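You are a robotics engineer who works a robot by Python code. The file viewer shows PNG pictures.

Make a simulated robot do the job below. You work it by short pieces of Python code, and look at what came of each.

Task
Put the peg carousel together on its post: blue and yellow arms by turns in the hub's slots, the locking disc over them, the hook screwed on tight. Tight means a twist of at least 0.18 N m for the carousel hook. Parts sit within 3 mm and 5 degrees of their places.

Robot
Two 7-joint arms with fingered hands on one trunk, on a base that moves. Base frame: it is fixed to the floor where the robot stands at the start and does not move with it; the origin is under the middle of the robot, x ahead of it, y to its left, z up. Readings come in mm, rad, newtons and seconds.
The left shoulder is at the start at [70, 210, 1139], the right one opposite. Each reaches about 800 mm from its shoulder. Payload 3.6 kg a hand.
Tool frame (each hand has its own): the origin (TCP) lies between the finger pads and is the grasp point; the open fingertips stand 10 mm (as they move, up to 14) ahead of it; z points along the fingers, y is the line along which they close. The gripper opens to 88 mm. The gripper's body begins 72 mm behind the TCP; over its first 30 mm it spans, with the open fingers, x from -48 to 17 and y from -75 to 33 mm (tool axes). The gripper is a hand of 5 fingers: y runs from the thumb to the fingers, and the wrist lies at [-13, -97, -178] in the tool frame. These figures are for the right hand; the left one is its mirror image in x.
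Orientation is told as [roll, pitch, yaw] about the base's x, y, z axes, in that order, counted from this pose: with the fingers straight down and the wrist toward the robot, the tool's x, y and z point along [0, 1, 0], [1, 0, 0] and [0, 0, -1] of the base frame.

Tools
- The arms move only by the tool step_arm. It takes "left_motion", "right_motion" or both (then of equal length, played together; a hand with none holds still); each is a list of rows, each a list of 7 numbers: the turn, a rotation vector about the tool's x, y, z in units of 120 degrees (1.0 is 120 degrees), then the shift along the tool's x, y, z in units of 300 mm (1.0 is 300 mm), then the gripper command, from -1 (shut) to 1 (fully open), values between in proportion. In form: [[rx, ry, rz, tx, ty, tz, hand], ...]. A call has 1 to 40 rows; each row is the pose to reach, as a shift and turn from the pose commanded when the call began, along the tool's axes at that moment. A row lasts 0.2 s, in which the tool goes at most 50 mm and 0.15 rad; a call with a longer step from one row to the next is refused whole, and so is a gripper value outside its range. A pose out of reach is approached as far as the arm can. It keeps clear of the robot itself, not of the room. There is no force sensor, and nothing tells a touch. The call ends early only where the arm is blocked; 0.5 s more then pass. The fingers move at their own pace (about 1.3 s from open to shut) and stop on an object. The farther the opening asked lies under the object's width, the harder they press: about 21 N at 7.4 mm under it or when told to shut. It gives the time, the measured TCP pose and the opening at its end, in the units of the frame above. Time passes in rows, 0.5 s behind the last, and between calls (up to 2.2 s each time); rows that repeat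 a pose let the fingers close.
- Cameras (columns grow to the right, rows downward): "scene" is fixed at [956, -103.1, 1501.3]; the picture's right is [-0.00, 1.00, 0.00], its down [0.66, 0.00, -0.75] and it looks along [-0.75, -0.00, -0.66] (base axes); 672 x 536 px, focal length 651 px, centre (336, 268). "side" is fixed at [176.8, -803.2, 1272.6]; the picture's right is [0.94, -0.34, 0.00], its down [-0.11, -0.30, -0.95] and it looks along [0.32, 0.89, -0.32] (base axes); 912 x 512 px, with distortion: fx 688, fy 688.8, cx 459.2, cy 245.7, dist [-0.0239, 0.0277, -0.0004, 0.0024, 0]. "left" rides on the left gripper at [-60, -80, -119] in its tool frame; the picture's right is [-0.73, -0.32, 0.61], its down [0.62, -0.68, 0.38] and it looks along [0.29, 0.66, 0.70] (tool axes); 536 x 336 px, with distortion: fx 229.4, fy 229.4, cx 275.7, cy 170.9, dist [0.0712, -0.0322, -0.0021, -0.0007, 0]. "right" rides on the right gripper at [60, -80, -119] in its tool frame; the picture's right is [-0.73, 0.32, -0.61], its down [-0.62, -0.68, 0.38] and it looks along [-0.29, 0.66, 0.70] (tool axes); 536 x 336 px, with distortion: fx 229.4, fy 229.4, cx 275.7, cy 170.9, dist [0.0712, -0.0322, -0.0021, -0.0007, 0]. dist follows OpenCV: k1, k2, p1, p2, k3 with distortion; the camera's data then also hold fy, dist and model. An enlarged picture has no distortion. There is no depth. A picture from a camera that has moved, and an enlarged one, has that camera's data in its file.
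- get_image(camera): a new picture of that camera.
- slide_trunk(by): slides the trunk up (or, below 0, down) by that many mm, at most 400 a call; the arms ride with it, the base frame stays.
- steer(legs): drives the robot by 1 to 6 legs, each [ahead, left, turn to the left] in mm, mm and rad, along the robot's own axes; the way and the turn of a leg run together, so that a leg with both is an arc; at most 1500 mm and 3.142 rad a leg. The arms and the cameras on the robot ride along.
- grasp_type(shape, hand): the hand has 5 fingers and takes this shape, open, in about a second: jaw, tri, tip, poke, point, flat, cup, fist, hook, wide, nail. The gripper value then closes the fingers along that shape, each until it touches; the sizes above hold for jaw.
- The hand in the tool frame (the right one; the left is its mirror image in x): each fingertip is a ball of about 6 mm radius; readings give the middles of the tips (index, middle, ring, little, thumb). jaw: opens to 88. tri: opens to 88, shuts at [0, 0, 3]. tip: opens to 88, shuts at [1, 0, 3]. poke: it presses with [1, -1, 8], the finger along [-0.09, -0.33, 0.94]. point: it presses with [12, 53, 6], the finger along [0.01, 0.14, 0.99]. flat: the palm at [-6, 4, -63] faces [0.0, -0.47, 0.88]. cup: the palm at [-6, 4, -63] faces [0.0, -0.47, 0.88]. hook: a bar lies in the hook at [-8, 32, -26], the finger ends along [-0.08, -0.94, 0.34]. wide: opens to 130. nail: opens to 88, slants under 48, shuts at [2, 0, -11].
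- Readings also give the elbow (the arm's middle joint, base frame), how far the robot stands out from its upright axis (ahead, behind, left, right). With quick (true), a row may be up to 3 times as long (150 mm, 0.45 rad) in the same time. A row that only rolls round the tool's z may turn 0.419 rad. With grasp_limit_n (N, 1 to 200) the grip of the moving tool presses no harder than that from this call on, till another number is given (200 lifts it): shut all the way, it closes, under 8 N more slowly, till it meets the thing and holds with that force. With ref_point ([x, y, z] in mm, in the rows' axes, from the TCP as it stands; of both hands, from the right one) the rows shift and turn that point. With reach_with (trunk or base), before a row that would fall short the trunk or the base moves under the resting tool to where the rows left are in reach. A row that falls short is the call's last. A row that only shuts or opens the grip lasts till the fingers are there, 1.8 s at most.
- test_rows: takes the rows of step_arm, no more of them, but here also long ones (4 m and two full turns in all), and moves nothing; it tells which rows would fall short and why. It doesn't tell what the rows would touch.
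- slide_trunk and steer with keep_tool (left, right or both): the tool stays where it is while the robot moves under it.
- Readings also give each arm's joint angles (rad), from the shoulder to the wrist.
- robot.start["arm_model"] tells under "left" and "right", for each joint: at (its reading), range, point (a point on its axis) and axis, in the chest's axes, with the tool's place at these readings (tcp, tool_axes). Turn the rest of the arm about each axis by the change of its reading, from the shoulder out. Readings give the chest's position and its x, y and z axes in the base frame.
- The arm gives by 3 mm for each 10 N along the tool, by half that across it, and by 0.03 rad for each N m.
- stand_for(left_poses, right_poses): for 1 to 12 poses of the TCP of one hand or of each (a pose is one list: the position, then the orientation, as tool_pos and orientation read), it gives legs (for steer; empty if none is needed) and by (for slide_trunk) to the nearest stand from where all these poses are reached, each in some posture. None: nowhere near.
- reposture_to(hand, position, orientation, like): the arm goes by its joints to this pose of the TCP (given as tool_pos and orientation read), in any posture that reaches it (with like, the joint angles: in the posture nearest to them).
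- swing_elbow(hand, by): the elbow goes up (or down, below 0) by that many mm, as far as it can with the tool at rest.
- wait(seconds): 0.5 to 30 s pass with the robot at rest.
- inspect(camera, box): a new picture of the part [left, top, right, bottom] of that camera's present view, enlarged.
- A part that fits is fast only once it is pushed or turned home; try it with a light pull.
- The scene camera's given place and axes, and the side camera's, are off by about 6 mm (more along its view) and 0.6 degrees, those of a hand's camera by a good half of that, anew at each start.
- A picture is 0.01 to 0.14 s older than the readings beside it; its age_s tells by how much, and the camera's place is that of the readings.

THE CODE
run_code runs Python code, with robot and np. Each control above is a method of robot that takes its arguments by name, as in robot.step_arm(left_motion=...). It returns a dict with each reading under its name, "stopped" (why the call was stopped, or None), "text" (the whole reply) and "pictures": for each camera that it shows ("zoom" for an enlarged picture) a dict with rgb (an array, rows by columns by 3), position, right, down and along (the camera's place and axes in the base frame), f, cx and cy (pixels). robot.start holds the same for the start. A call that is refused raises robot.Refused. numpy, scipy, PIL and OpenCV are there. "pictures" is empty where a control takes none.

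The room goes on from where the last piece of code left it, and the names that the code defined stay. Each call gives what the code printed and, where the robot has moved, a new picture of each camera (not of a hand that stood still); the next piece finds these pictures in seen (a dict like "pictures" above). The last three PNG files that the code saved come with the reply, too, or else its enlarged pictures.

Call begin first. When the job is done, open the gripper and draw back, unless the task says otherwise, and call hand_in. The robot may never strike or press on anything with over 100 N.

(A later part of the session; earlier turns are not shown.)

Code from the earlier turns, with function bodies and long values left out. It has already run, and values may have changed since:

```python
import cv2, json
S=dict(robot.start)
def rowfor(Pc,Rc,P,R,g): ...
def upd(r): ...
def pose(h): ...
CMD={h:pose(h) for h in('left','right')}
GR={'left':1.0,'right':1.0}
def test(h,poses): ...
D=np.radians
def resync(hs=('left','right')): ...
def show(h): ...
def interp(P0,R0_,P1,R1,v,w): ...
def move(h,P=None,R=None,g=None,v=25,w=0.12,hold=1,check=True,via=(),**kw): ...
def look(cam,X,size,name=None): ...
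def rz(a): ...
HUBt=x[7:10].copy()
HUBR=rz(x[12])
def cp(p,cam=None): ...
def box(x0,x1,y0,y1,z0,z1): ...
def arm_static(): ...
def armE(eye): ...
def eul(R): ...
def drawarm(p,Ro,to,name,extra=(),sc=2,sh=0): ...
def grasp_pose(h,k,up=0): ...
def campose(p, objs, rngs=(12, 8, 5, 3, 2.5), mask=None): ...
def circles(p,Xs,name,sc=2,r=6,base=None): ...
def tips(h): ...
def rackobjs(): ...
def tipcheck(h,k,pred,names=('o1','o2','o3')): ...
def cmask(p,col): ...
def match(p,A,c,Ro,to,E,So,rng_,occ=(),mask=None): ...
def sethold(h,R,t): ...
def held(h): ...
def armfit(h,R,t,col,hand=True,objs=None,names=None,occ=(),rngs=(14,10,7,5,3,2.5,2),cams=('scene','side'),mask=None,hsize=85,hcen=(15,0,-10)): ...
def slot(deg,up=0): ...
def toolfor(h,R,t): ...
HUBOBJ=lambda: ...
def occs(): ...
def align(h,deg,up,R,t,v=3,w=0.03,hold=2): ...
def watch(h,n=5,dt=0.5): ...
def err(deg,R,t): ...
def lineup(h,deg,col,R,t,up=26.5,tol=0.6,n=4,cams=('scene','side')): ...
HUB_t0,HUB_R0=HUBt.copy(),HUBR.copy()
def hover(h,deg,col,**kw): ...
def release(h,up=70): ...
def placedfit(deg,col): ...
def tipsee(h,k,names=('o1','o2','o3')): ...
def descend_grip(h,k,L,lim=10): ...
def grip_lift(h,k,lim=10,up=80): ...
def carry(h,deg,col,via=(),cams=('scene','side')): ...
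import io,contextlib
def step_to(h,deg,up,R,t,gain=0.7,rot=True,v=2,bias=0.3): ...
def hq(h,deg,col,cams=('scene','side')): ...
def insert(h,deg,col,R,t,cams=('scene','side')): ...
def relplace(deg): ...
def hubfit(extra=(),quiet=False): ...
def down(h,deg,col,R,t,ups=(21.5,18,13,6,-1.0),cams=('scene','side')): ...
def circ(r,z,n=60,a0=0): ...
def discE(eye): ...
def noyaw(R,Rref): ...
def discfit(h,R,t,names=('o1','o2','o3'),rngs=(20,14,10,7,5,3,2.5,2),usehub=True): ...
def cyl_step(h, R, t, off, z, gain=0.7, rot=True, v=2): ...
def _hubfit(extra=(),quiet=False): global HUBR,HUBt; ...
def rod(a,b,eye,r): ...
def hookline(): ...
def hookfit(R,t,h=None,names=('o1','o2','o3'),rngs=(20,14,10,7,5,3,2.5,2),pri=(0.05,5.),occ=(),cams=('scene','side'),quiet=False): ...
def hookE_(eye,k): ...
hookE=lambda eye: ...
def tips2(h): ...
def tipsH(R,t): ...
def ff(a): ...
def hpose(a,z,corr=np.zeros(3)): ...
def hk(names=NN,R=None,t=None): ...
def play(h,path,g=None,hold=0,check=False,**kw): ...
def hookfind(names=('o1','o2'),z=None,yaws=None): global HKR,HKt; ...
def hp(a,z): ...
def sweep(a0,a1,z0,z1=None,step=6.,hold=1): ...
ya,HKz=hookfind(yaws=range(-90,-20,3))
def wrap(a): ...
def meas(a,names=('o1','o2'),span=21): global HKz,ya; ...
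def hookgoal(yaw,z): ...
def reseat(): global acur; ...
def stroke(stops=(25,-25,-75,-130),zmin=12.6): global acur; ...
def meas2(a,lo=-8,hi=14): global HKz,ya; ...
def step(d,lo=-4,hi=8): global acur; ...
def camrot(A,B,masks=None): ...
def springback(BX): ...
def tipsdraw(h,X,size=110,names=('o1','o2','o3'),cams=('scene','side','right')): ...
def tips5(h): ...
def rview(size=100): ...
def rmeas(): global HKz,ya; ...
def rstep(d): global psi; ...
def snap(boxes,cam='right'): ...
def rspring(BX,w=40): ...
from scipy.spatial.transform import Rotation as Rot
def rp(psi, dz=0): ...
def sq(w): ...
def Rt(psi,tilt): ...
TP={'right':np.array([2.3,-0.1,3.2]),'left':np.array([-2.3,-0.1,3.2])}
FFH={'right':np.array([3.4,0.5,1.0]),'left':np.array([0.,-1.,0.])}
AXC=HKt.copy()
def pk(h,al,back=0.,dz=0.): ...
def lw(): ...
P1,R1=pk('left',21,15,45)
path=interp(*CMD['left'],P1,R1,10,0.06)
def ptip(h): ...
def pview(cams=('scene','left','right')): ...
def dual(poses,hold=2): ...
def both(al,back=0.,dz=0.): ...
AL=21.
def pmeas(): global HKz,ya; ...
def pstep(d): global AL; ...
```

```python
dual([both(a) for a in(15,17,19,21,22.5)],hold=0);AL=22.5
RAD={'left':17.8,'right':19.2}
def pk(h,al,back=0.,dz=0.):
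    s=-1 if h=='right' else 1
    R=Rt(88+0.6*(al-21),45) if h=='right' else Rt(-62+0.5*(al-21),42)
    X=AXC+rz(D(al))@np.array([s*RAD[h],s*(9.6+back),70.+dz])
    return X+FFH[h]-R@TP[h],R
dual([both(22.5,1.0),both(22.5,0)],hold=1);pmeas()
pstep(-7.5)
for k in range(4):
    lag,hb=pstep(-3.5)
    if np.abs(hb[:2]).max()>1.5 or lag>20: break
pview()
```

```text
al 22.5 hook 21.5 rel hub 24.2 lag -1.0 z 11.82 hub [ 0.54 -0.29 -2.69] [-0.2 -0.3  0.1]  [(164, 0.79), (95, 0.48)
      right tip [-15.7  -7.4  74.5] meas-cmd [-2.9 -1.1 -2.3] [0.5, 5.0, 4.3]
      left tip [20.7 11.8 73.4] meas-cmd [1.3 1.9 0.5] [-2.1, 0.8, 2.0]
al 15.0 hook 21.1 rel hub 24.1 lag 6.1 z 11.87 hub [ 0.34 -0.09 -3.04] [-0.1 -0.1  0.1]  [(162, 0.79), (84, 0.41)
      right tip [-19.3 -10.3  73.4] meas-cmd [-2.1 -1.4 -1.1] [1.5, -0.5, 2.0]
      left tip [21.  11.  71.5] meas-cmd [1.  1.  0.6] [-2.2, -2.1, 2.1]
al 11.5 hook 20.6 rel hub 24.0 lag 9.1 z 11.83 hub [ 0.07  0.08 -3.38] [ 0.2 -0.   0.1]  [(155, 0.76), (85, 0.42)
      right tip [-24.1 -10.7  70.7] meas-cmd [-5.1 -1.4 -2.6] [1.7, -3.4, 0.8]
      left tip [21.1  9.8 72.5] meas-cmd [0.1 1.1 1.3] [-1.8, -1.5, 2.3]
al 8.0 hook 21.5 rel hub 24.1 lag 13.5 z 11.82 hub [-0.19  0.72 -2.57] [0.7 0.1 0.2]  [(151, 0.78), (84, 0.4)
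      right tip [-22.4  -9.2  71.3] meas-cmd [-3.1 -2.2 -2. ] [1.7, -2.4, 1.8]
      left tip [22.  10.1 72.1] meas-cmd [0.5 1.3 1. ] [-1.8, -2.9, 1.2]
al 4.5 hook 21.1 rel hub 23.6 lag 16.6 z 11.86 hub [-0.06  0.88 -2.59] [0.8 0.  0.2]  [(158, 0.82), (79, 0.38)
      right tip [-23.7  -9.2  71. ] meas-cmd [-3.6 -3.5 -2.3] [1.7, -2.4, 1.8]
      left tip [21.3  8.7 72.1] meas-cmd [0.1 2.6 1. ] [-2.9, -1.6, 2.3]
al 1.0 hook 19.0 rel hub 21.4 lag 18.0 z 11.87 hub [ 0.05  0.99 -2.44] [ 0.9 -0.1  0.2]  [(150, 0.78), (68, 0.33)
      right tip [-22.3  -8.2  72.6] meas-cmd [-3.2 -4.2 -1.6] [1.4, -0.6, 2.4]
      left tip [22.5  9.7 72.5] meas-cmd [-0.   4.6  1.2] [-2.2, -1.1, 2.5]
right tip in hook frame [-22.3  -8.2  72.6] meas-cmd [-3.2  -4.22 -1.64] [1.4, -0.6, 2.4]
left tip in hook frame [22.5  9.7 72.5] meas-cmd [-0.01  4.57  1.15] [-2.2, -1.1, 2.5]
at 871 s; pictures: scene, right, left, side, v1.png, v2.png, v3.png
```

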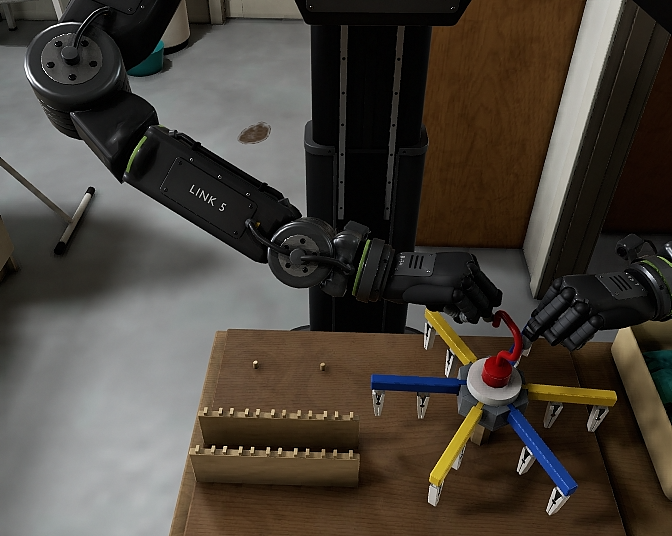

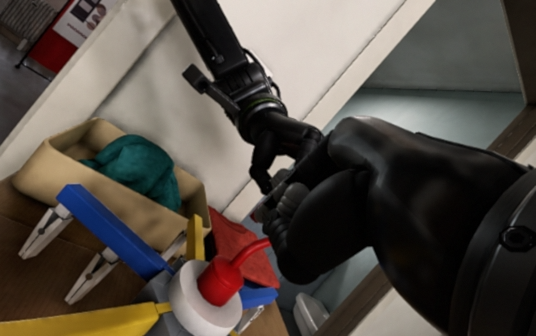

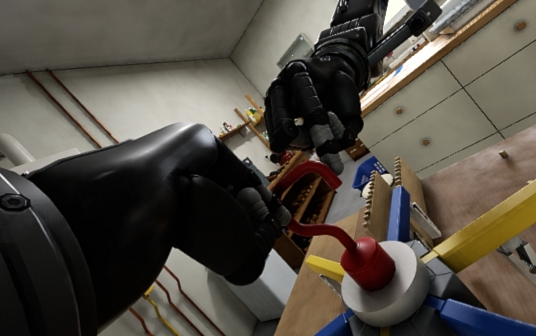

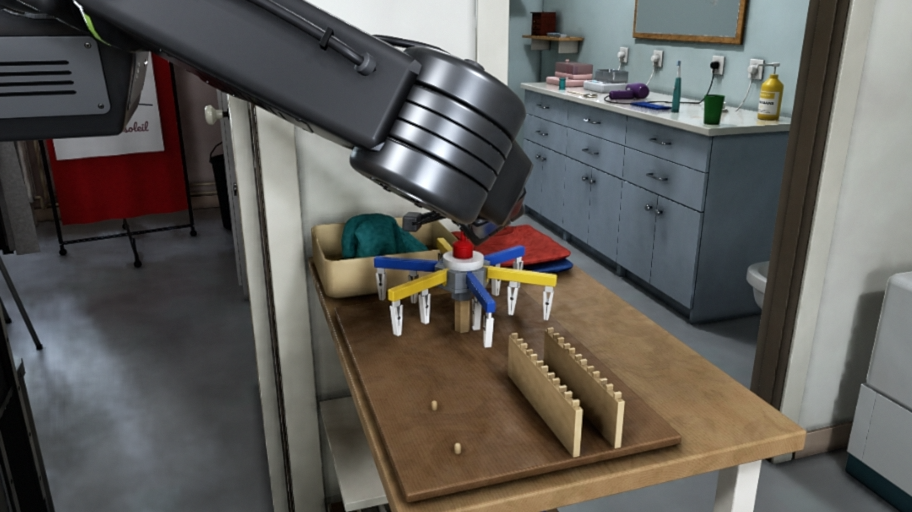

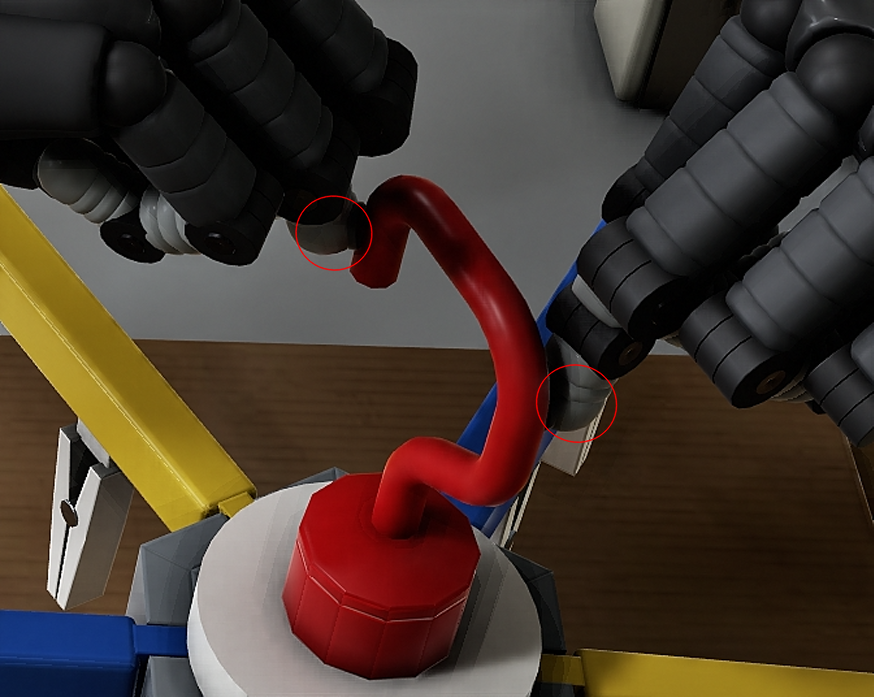

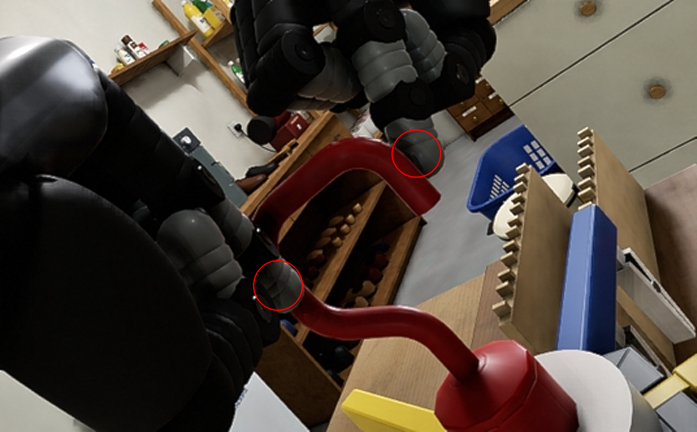

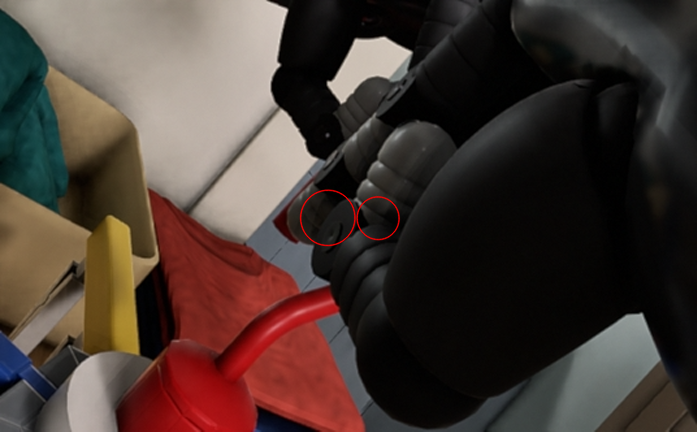

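```python
def avgdev(n=6,dz=0.):
    out={'left':[],'right':[]};al=AL
    for k in range(n):
        dual([both(al-0.25*k,0,dz)],hold=1)
        for h in out:
            P,R=pose(h);out[h].append(np.r_[P-CMD[h][0],Rot.from_matrix(R@CMD[h][1].T).as_rotvec()*1000,S[h+'_fingertips'][0]])
    for h in out: print(h,np.mean(out[h],0).round(1),'sd',np.std(out[h],0)[:3].round(1))
    return {h:np.mean(out[h],0) for h in out}
for k in range(2):
    lag,hb=pstep(-3.5)
    if np.abs(hb[:2]).max()>1.6 or lag>22: break
pview()
```

```text
al -2.5 hook 15.9 rel hub 18.3 lag 18.4 z 11.87 hub [-0.01  1.05 -2.33] [ 1.  -0.   0.2]  [(151, 0.78), (60, 0.32)
      right tip [-23.1  -5.7  73.7] meas-cmd [-4.4 -2.7 -2.6] [1.9, 1.2, 1.1]
      left tip [21.9  9.1 70.9] meas-cmd [-0.2  3.9 -0.4] [-2.2, -1.1, 2.5]
al -6.0 hook 13.6 rel hub 15.6 lag 19.6 z 11.89 hub [-0.06  1.16 -1.98] [ 1.1 -0.   0.2]  [(144, 0.75), (45, 0.24)
      right tip [-22.1  -6.4  73. ] meas-cmd [-2.6 -1.8 -0.2] [2.0, -2.3, 2.1]
      left tip [22.6  9.9 72.2] meas-cmd [0.6 2.4 1. ] [-1.7, -3.3, 0.7]
right tip in hook frame [-22.1  -6.4  73. ] meas-cmd [-2.63 -1.8  -0.24] [2.0, -2.3, 2.1]
left tip in hook frame [22.6  9.9 72.2] meas-cmd [0.56 2.4  0.95] [-1.7, -3.3, 0.7]
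at 874 s; pictures: scene, right, left, side, v1.png, v2.png, v3.png
```

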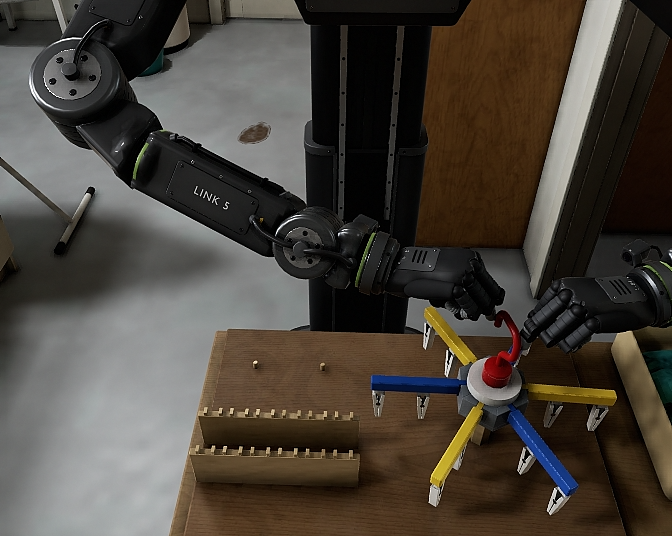

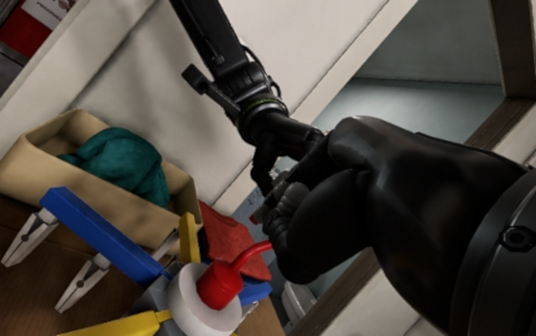

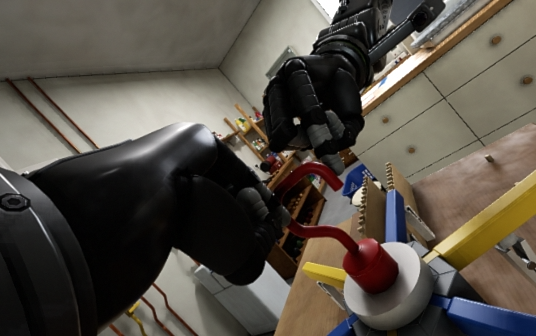

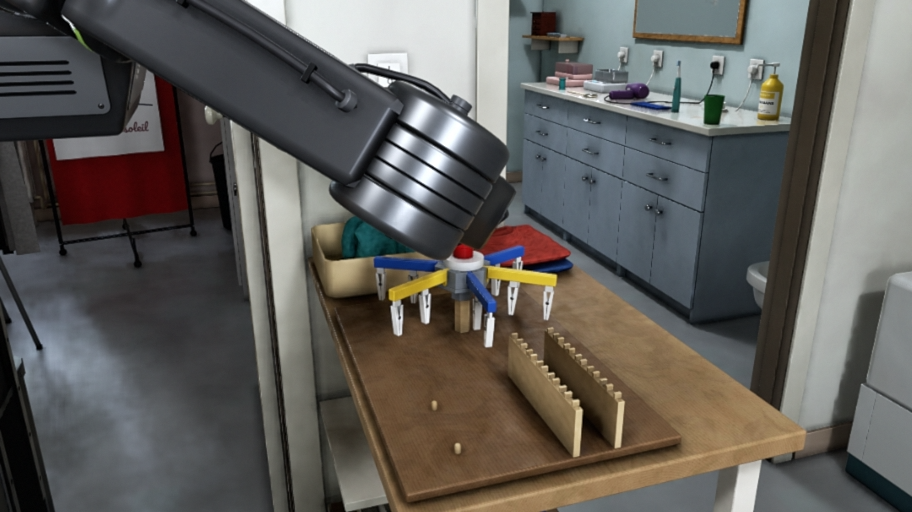

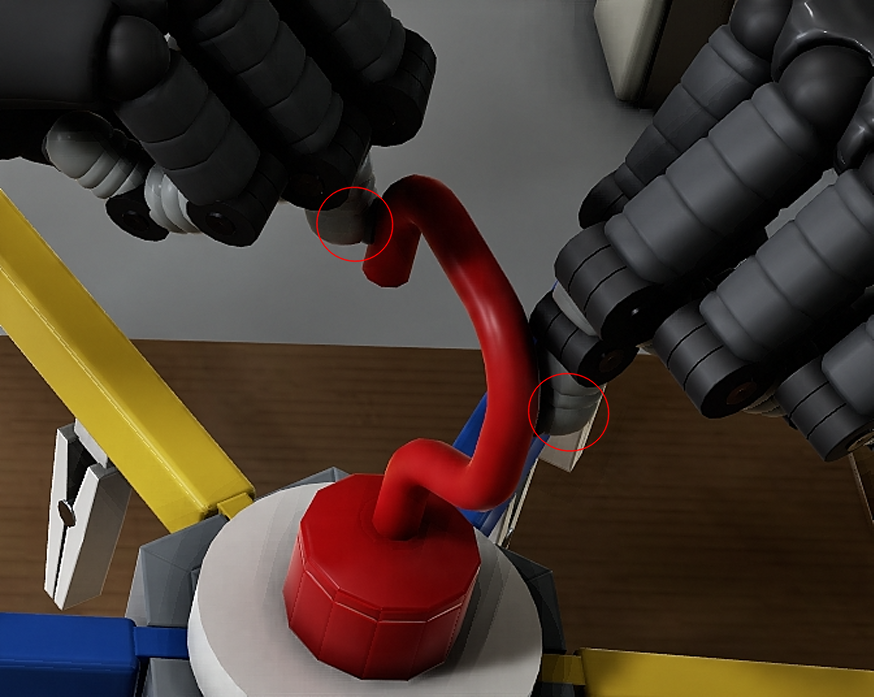

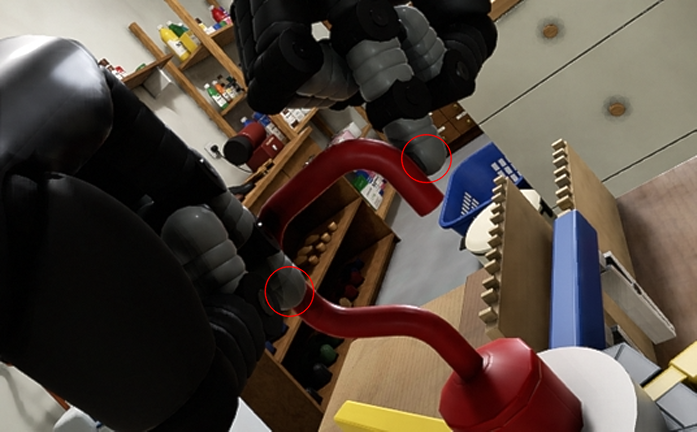

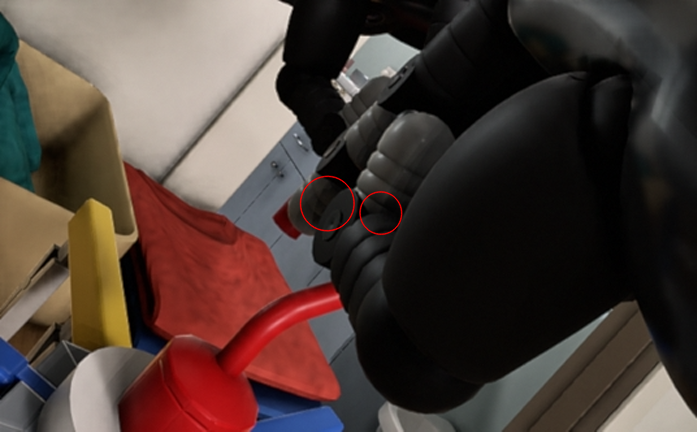

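```python
def dev():
    o=[]
    for h in('right','left'):
        P,R=pose(h);o.append(np.r_[P-CMD[h][0],Rot.from_matrix(R@CMD[h][1].T).as_rotvec()*1000])
    return np.array(o)
LD=[];ALS=[]
for k in range(6):
    lag,hb=pstep(-2);LD.append(dev());ALS.append(AL)
    if np.abs(hb[:2]).max()>1.7 or lag>25: break
print(np.mean(LD,0).round(1));lw()
pview()
```

```text
al -8.0 hook 14.0 rel hub 15.7 lag 22.0 z 11.88 hub [-0.29  1.18 -1.64] [1.1 0.1 0.2]  [(153, 0.76), (37, 0.2)
      right tip [-24.4  -5.7  73.1] meas-cmd [-4.5 -2.3 -1.3] [2.0, -1.7, 1.0]
      left tip [22.1 10.6 71.5] meas-cmd [1.4 2.2 1.4] [-3.2, -5.4, 0.2]
al -10.0 hook 15.1 rel hub 15.8 lag 25.1 z 11.87 hub [ 0.57  1.62 -0.72] [ 1.4 -0.5  0.3]  [(149, 0.76), (9, 0.05)
      right tip [-25.4  -4.8  69.6] meas-cmd [-2.9 -0.1 -2. ] [3.2, -6.0, 0.7]
      left tip [22.4  8.8 71.1] meas-cmd [1.5 1.5 1. ] [-3.2, -5.4, 0.2]
[[ -3.7  -1.2  -1.7 -10.6   4.2   5.6]
 [  1.4   1.8   1.2   0.5  -4.1  -3.4]]
left reach y 446 elbow [244.8, 377.6, 1188.7]
right tip in hook frame [-25.4  -4.8  69.6] meas-cmd [-2.93 -0.06 -2.04] [3.2, -6.0, 0.7]
left tip in hook frame [22.4  8.8 71.1] meas-cmd [1.48 1.48 0.95] [-3.2, -5.4, 0.2]
at 876 s; pictures: scene, right, side, v1.png, v2.png, v3.png
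```

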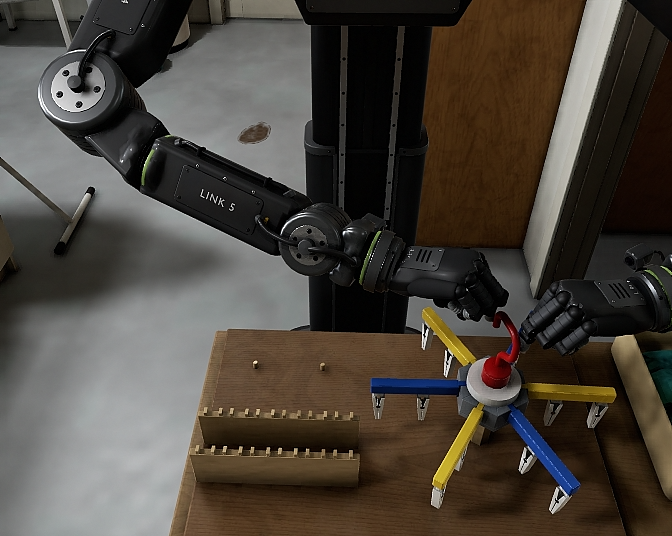

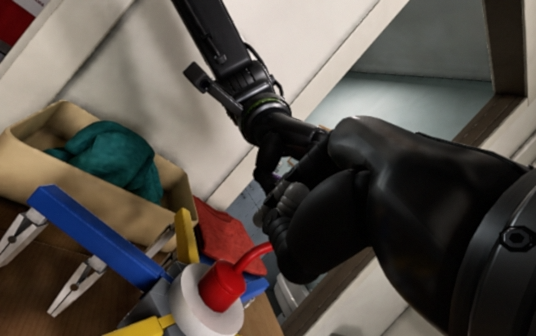

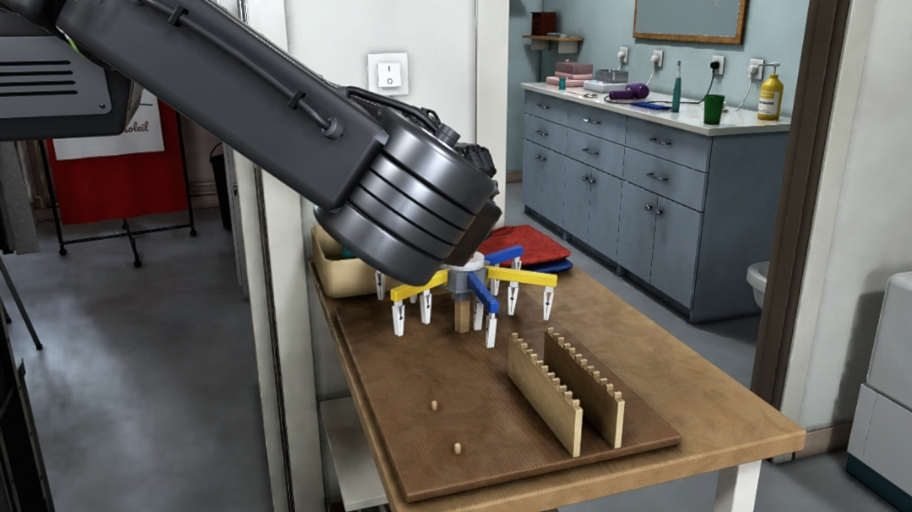

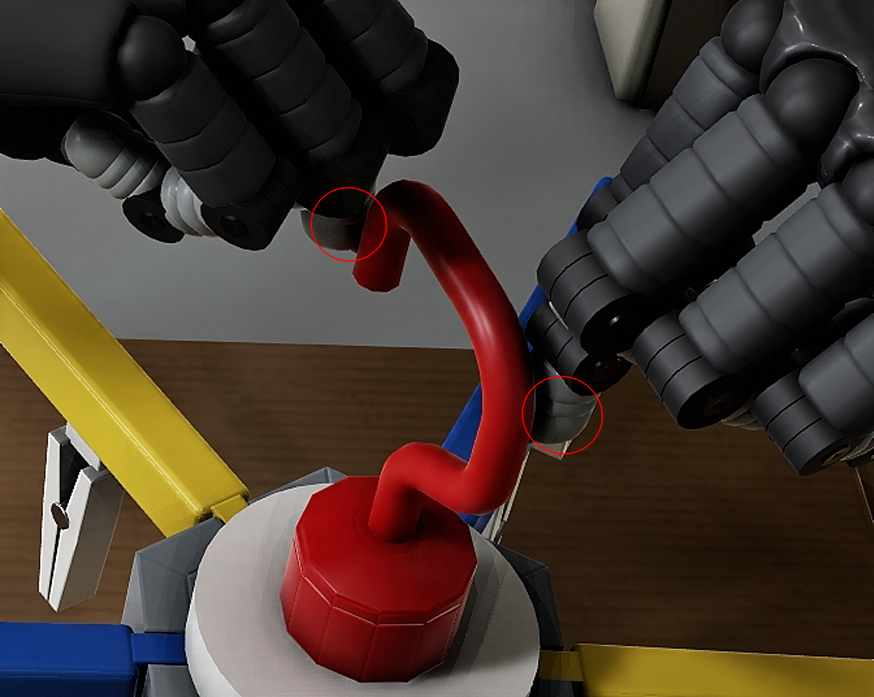

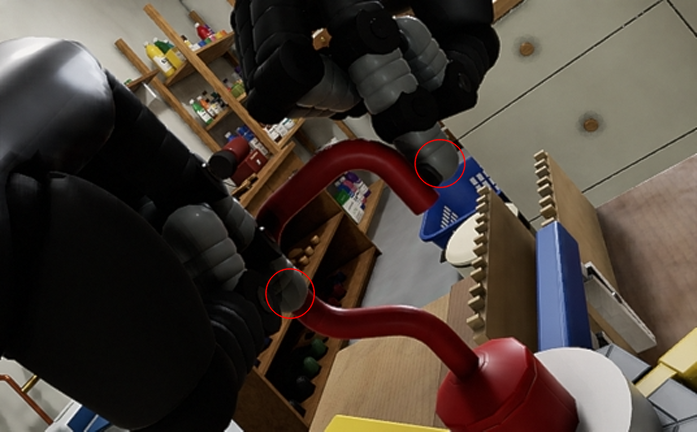

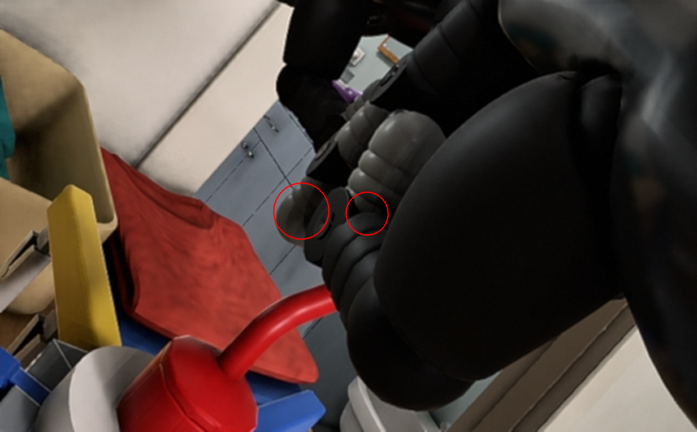

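```python
dual([both(-10+20*k/6,13*k/6) for k in range(1,7)],hold=2);AL=10.
pmeas()
UD=[]
for a in (7,4.5,2.7,1,-0.7,-2.5,-4.2,-6):
    dual([both((AL+a)/2,14),both(a,14)],hold=2);AL=a;UD.append(dev())
UD=np.array(UD[1:]);print(UD[:,:,:3].round(1).reshape(len(UD),-1));print(UD.mean(0).round(1))
pmeas();pview()
```

```text
al 10.0 hook 15.2 rel hub 15.8 lag 5.2 z 11.84 hub [ 0.08  0.07 -0.6 ] [ 0.4 -0.1  0.1]  [(151, 0.77), (96, 0.47)
      right tip [-22.3 -22.2  73.2] meas-cmd [-3.9  0.2 -1.5] [2.0, -1.1, 1.2]
      left tip [22.1 23.5 72.5] meas-cmd [0.1 0.9 0.2] [-1.2, -0.3, 1.9]
[[-4.  -1.6 -2.6 -0.1  1.7  1.5]
 [-2.  -0.6 -3.2  0.4  0.1  0.4]
 [-3.6 -1.7 -3.4  0.6  0.1  1.9]
 [-3.3 -1.9 -1.5  0.8  0.4 -0.4]
 [-3.  -0.8 -2.8  0.2  0.7 -0.3]
 [-2.8 -0.9 -2.5  0.2  0.6  0.7]
 [-3.4 -2.7 -2.   0.9  1.2  0.8]]
[[-3.2 -1.5 -2.6 -6.5  4.5  5.7]
 [ 0.4  0.7  0.6  0.1 -1.7 -2.2]]
al -6.0 hook 15.2 rel hub 15.8 lag 21.2 z 11.93 hub [-0.06 -0.06 -0.61] [ 0.4 -0.   0.1]  [(150, 0.76), (44, 0.24)
      right tip [-28.2 -19.3  72.7] meas-cmd [-3.4 -2.7 -2. ] [2.0, -1.1, 1.2]
      left tip [28.4 18.  73.1] meas-cmd [0.9 1.2 0.8] [-1.2, -0.3, 1.9]
right tip in hook frame [-28.2 -19.3  72.7] meas-cmd [-3.37 -2.68 -2.04] [2.0, -1.1, 1.2]
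left tip in hook frame [28.4 18.  73.1] meas-cmd [0.89 1.17 0.75] [-1.2, -0.3, 1.9]
at 886 s; pictures: scene, right, left, side, v1.png, v2.png, v3.png
```

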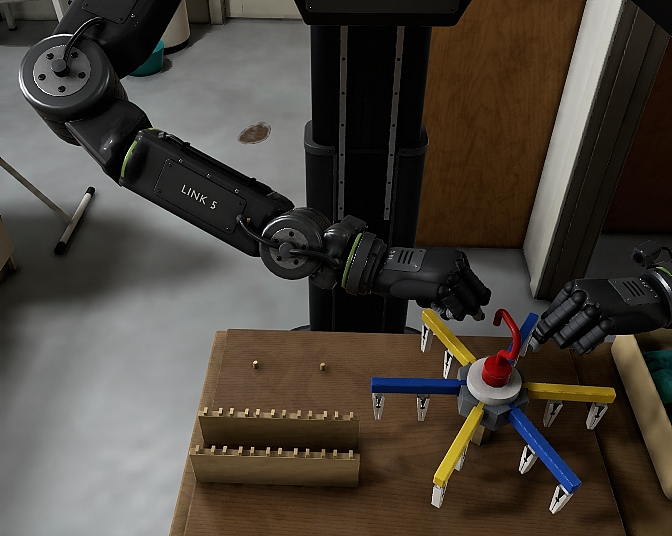

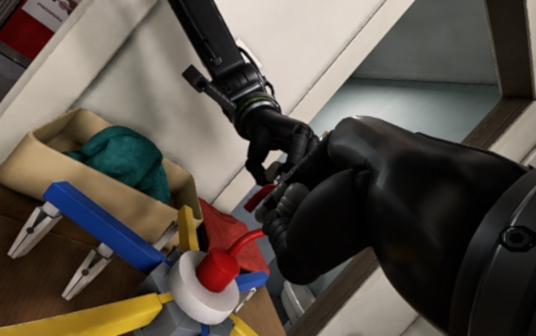

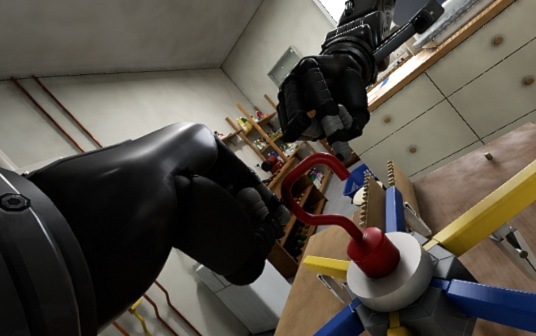

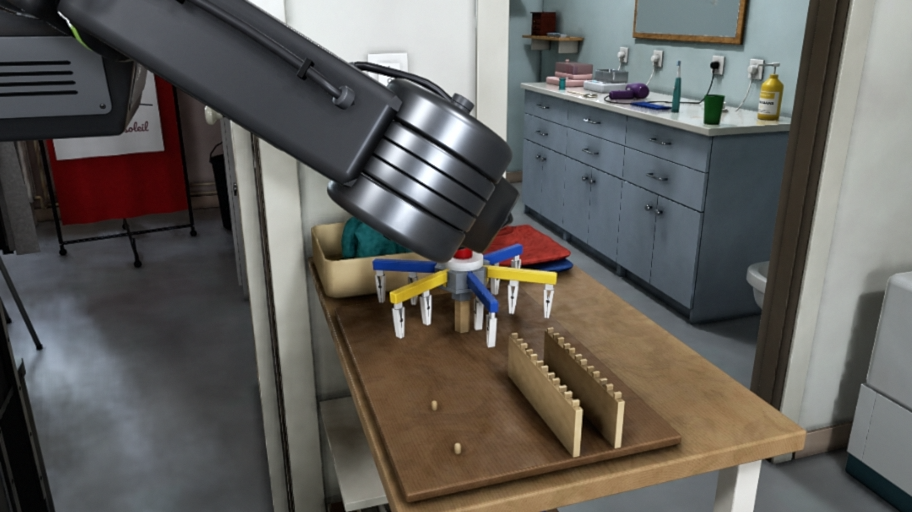

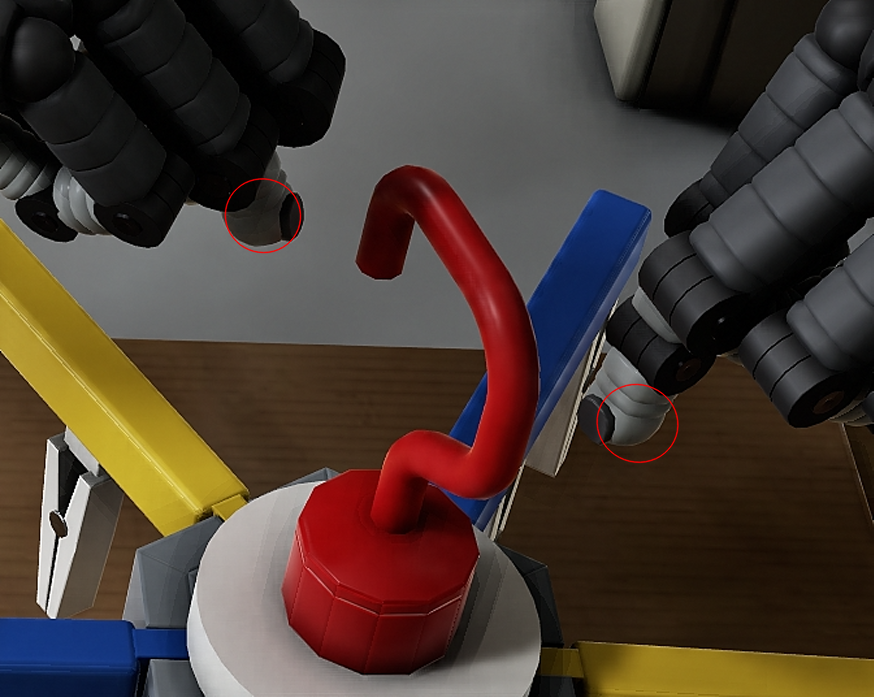

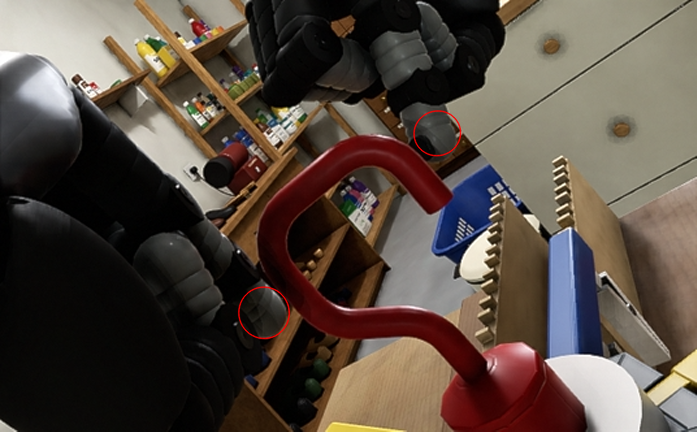

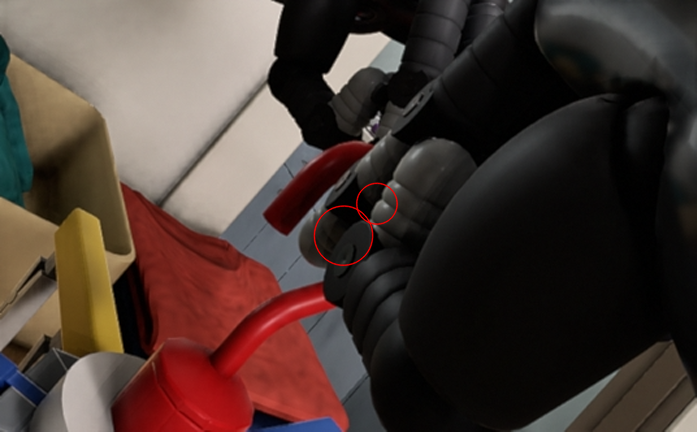

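```python
A0=9.
FFH={'right':np.array([3.2,0.8,2.0]),'left':np.array([-0.6,-0.2,-0.3])}
TP={'right':np.array([2.0,-0.8,2.2]),'left':np.array([-1.8,-0.4,2.4])}
def pl(h,b):
    s=-1 if h=='right' else 1
    R=Rt(92,54) if h=='right' else Rt(-74,54)
    X=AXC+rz(D(A0))@np.array([s*20.3,s*(10.5+b),72.])
    return X+FFH[h]-R@TP[h],R
def bl(b): return {h:pl(h,b) for h in('left','right')}
paths={h:interp(*CMD[h],*pl(h,14),6,0.04) for h in('left','right')};n=max(len(p) for p in paths.values())
ps=[{h:paths[h][min(k,len(paths[h])-1)] for h in paths} for k in range(n)]
print(n,test('left',[pl('left',14),pl('left',-12)])[:80],test('right',[pl('right',14),pl('right',-12)])[:80])
r=dual(ps,hold=0);lw()
if r: dual([bl(12),bl(10)],hold=2);pmeas();pview()
```

```text
10 every row is in reach
left fingertips at the last pose, as now bent (base frame) every row is in reach
right fingertips at the last pose, as now bent (base frame
left reach y 447 elbow [223.6, 372.2, 1163.7]
al -6.0 hook 15.2 rel hub 15.8 lag 21.2 z 11.82 hub [ 0.03  0.02 -0.64] [ 0.4 -0.   0.1]  [(157, 0.82), (58, 0.24)
      right tip [-21.4 -18.9  71.6] meas-cmd [-2.1 -0.2 -2.7] [2.0, -1.1, 1.2]
      left tip [23.3 18.  71.8] meas-cmd [ 1.1 -0.2 -0.2] [-1.2, -0.3, 1.9]
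right tip in hook frame [-21.4 -18.9  71.6] meas-cmd [-2.13 -0.18 -2.74] [2.0, -1.1, 1.2]
left tip in hook frame [23.3 18.  71.8] meas-cmd [ 1.07 -0.2  -0.24] [-1.2, -0.3, 1.9]
at 889 s; pictures: scene, right, left, side, v1.png, v2.png, v3.png
```

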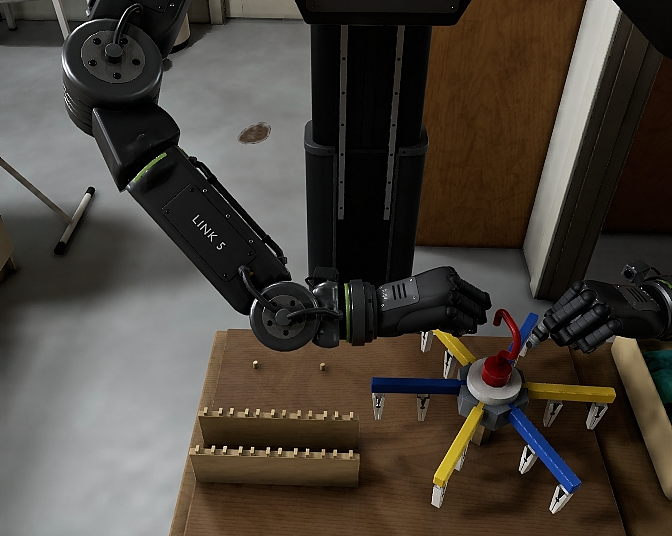

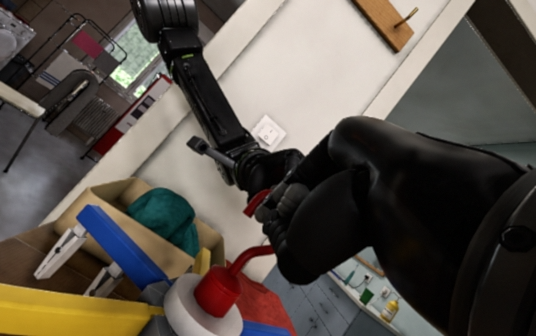

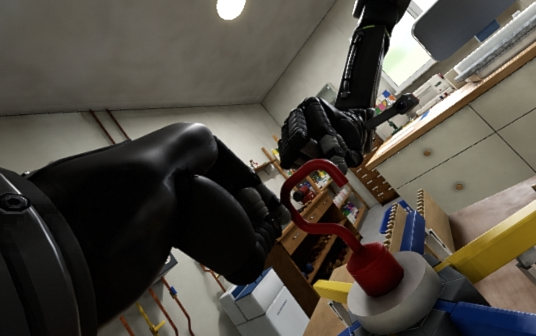

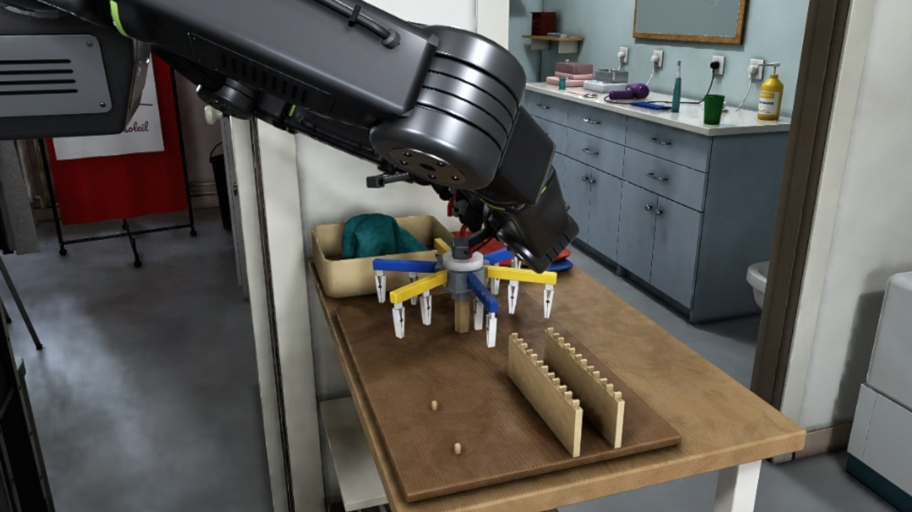

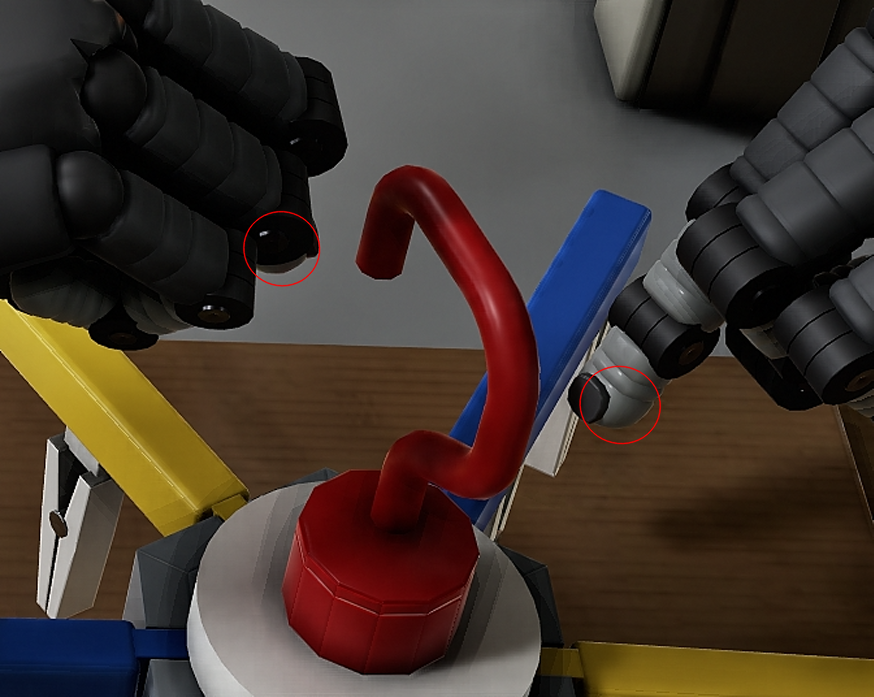

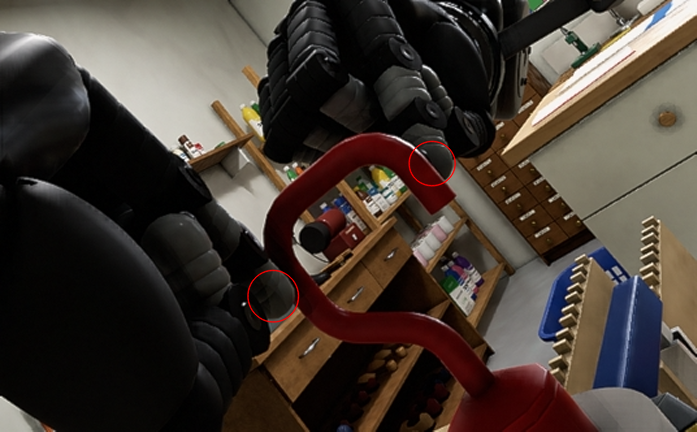

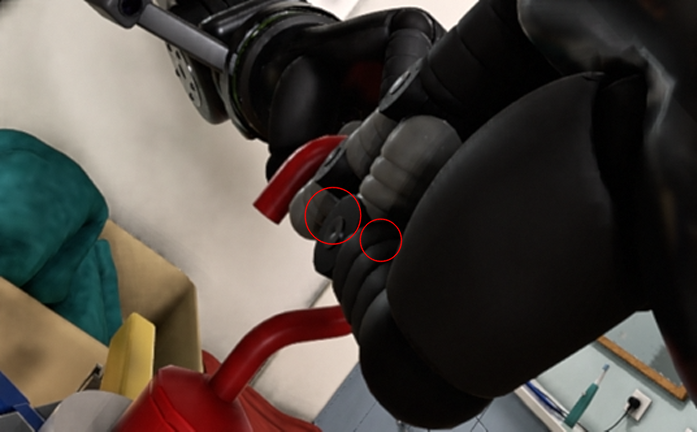

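```python
HB={'right':[365,265,455,325],'left':[580,272,670,332]}
def hsnap(): return {h:robot.inspect(camera='scene',box=HB[h])['pictures']['zoom'] for h in HB}
def gray(p): return cv2.GaussianBlur(cv2.cvtColor(np.asarray(p['rgb'],np.uint8),cv2.COLOR_RGB2GRAY),(0,0),1.2)
H0s=hsnap();F0={};
for h in HB:
    g=gray(H0s[h]);H,W=g.shape;m=np.zeros_like(g);b=HB[h];sc=W/(b[2]-b[0])
    cx,cy=((400,293) if h=='right' else (622,298));x,y=int((cx-b[0])*sc),int((cy-b[1])*sc);m[max(0,y-int(11*sc)):y+int(11*sc),max(0,x-int(16*sc)):x+int(16*sc)]=255
    F0[h]=cv2.goodFeaturesToTrack(g,40,0.05,8,mask=m,blockSize=7);print(h,g.shape,len(F0[h]))
FP={h:F0[h].copy() for h in HB}
def htrack():
    Hs=hsnap();out={}
    for h in HB:
        f1,st,er=cv2.calcOpticalFlowPyrLK(gray(H0s[h]),gray(Hs[h]),F0[h],FP[h].copy(),winSize=(31,31),maxLevel=3,flags=cv2.OPTFLOW_USE_INITIAL_FLOW)
        d=np.median((f1-F0[h])[:,0],0);FP[h]=(F0[h]+d).astype(np.float32)
        p=H0s[h];P,R=pl(h,10);X=P+R@np.array([0,-15,-115.]);dep=(X-p['position'])@np.array(p['along'])
        out[h]=d*dep/p['f']
    return out
TR=[]
def bstep(b):
    global BB
    r=dual([bl((BB+b)/2),bl(b)],hold=1);assert r is not None;BB=b
    t=htrack();TR.append((b,t['right'][0],-t['left'][0]))
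    print('b %.1f travel cmd %.2f  right %.2f left %.2f  give %.2f %.2f'%(b,(10-b)*np.cos(D(A0)),t['right'][0],-t['left'][0],(10-b)*np.cos(D(A0))-t['right'][0],(10-b)*np.cos(D(A0))+t['left'][0]))
BB=10.;AL=A0
for b in (8,6,4): bstep(b)
for b in (2,0,-2,-4,-6):
    bstep(b);lag,hb=pmeas()
    if np.abs(hb[:2]).max()>1.6: break
pview()
```

```text
right (536, 672) 10
left (536, 672) 6
b 8.0 travel cmd 1.98  right 1.89 left 1.94  give 0.09 0.03
b 6.0 travel cmd 3.95  right 4.18 left 4.05  give -0.23 -0.10
b 4.0 travel cmd 5.93  right 5.94 left 5.07  give -0.01 0.86
b 2.0 travel cmd 7.90  right 7.97 left 6.21  give -0.07 1.69
al 9.0 hook 15.3 rel hub 15.9 lag 6.3 z 11.87 hub [ 0.04  0.02 -0.64] [ 0.4 -0.   0.1]  [(147, 0.76), (69, 0.32)
      right tip [-21.9 -10.9  71.9] meas-cmd [-3.4 -0.6 -2.4] [2.0, -1.1, 1.2]
      left tip [23.5 13.3 74.1] meas-cmd [1.2 3.2 2.1] [-1.2, -0.3, 1.9]
b 0.0 travel cmd 9.88  right 9.78 left 8.48  give 0.10 1.40
al 9.0 hook 12.8 rel hub 16.0 lag 3.8 z 11.84 hub [-0.1   0.11 -3.24] [0.3 0.1 0.1]  [(142, 0.68), (59, 0.3)
      right tip [-21.7  -9.5  71.6] meas-cmd [-3.9 -0.4 -2.7] [2.0, -1.1, 1.2]
      left tip [20.5 12.  70.9] meas-cmd [1.1 1.7 0.6] [-3.0, -2.4, 1.9]
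b -2.0 travel cmd 11.85  right 9.44 left 8.58  give 2.41 3.27
al 9.0 hook 12.5 rel hub 15.8 lag 3.5 z 11.84 hub [ 0.11  0.29 -3.35] [ 0.4 -0.1  0.1]  [(147, 0.69), (59, 0.31)
      right tip [-21.2  -9.9  71.3] meas-cmd [-3.1 -2.4 -3. ] [2.0, -1.1, 1.2]
      left tip [20.7 11.6 71.3] meas-cmd [1.2 3.3 1. ] [-3.0, -2.4, 1.9]
b -4.0 travel cmd 13.83  right 10.85 left 9.56  give 2.98 4.27
al 9.0 hook 11.9 rel hub 15.5 lag 2.9 z 11.86 hub [ 0.19  0.13 -3.59] [ 0.3 -0.1  0. ]  [(139, 0.65), (60, 0.31)
      right tip [-22.   -9.   72.9] meas-cmd [-3.1 -3.8 -1.7] [2.7, -0.7, 1.2]
      left tip [19.3 10.6 71.8] meas-cmd [-0.1  3.7  1.5] [-3.0, -2.4, 1.9]
b -6.0 travel cmd 15.80  right 13.34 left 9.55  give 2.46 6.25
al 9.0 hook 11.9 rel hub 15.4 lag 2.9 z 11.83 hub [ 0.32  0.23 -3.5 ] [ 0.3 -0.2  0.1]  [(139, 0.65), (60, 0.33)
      right tip [-22.8  -8.5  71.7] meas-cmd [-3.  -2.6 -1.1] [3.5, -3.8, 0.1]
      left tip [19.3 10.6 71.9] meas-cmd [-0.4  5.7  1.6] [-3.0, -2.4, 1.9]
right tip in hook frame [-22.8  -8.5  71.7] meas-cmd [-3.03 -2.58 -1.14] [3.5, -3.8, 0.1]
left tip in hook frame [19.3 10.6 71.9] meas-cmd [-0.43  5.7   1.56] [-3.0, -2.4, 1.9]
at 897 s; pictures: scene, right, left, side, v1.png, v2.png, v3.png
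```

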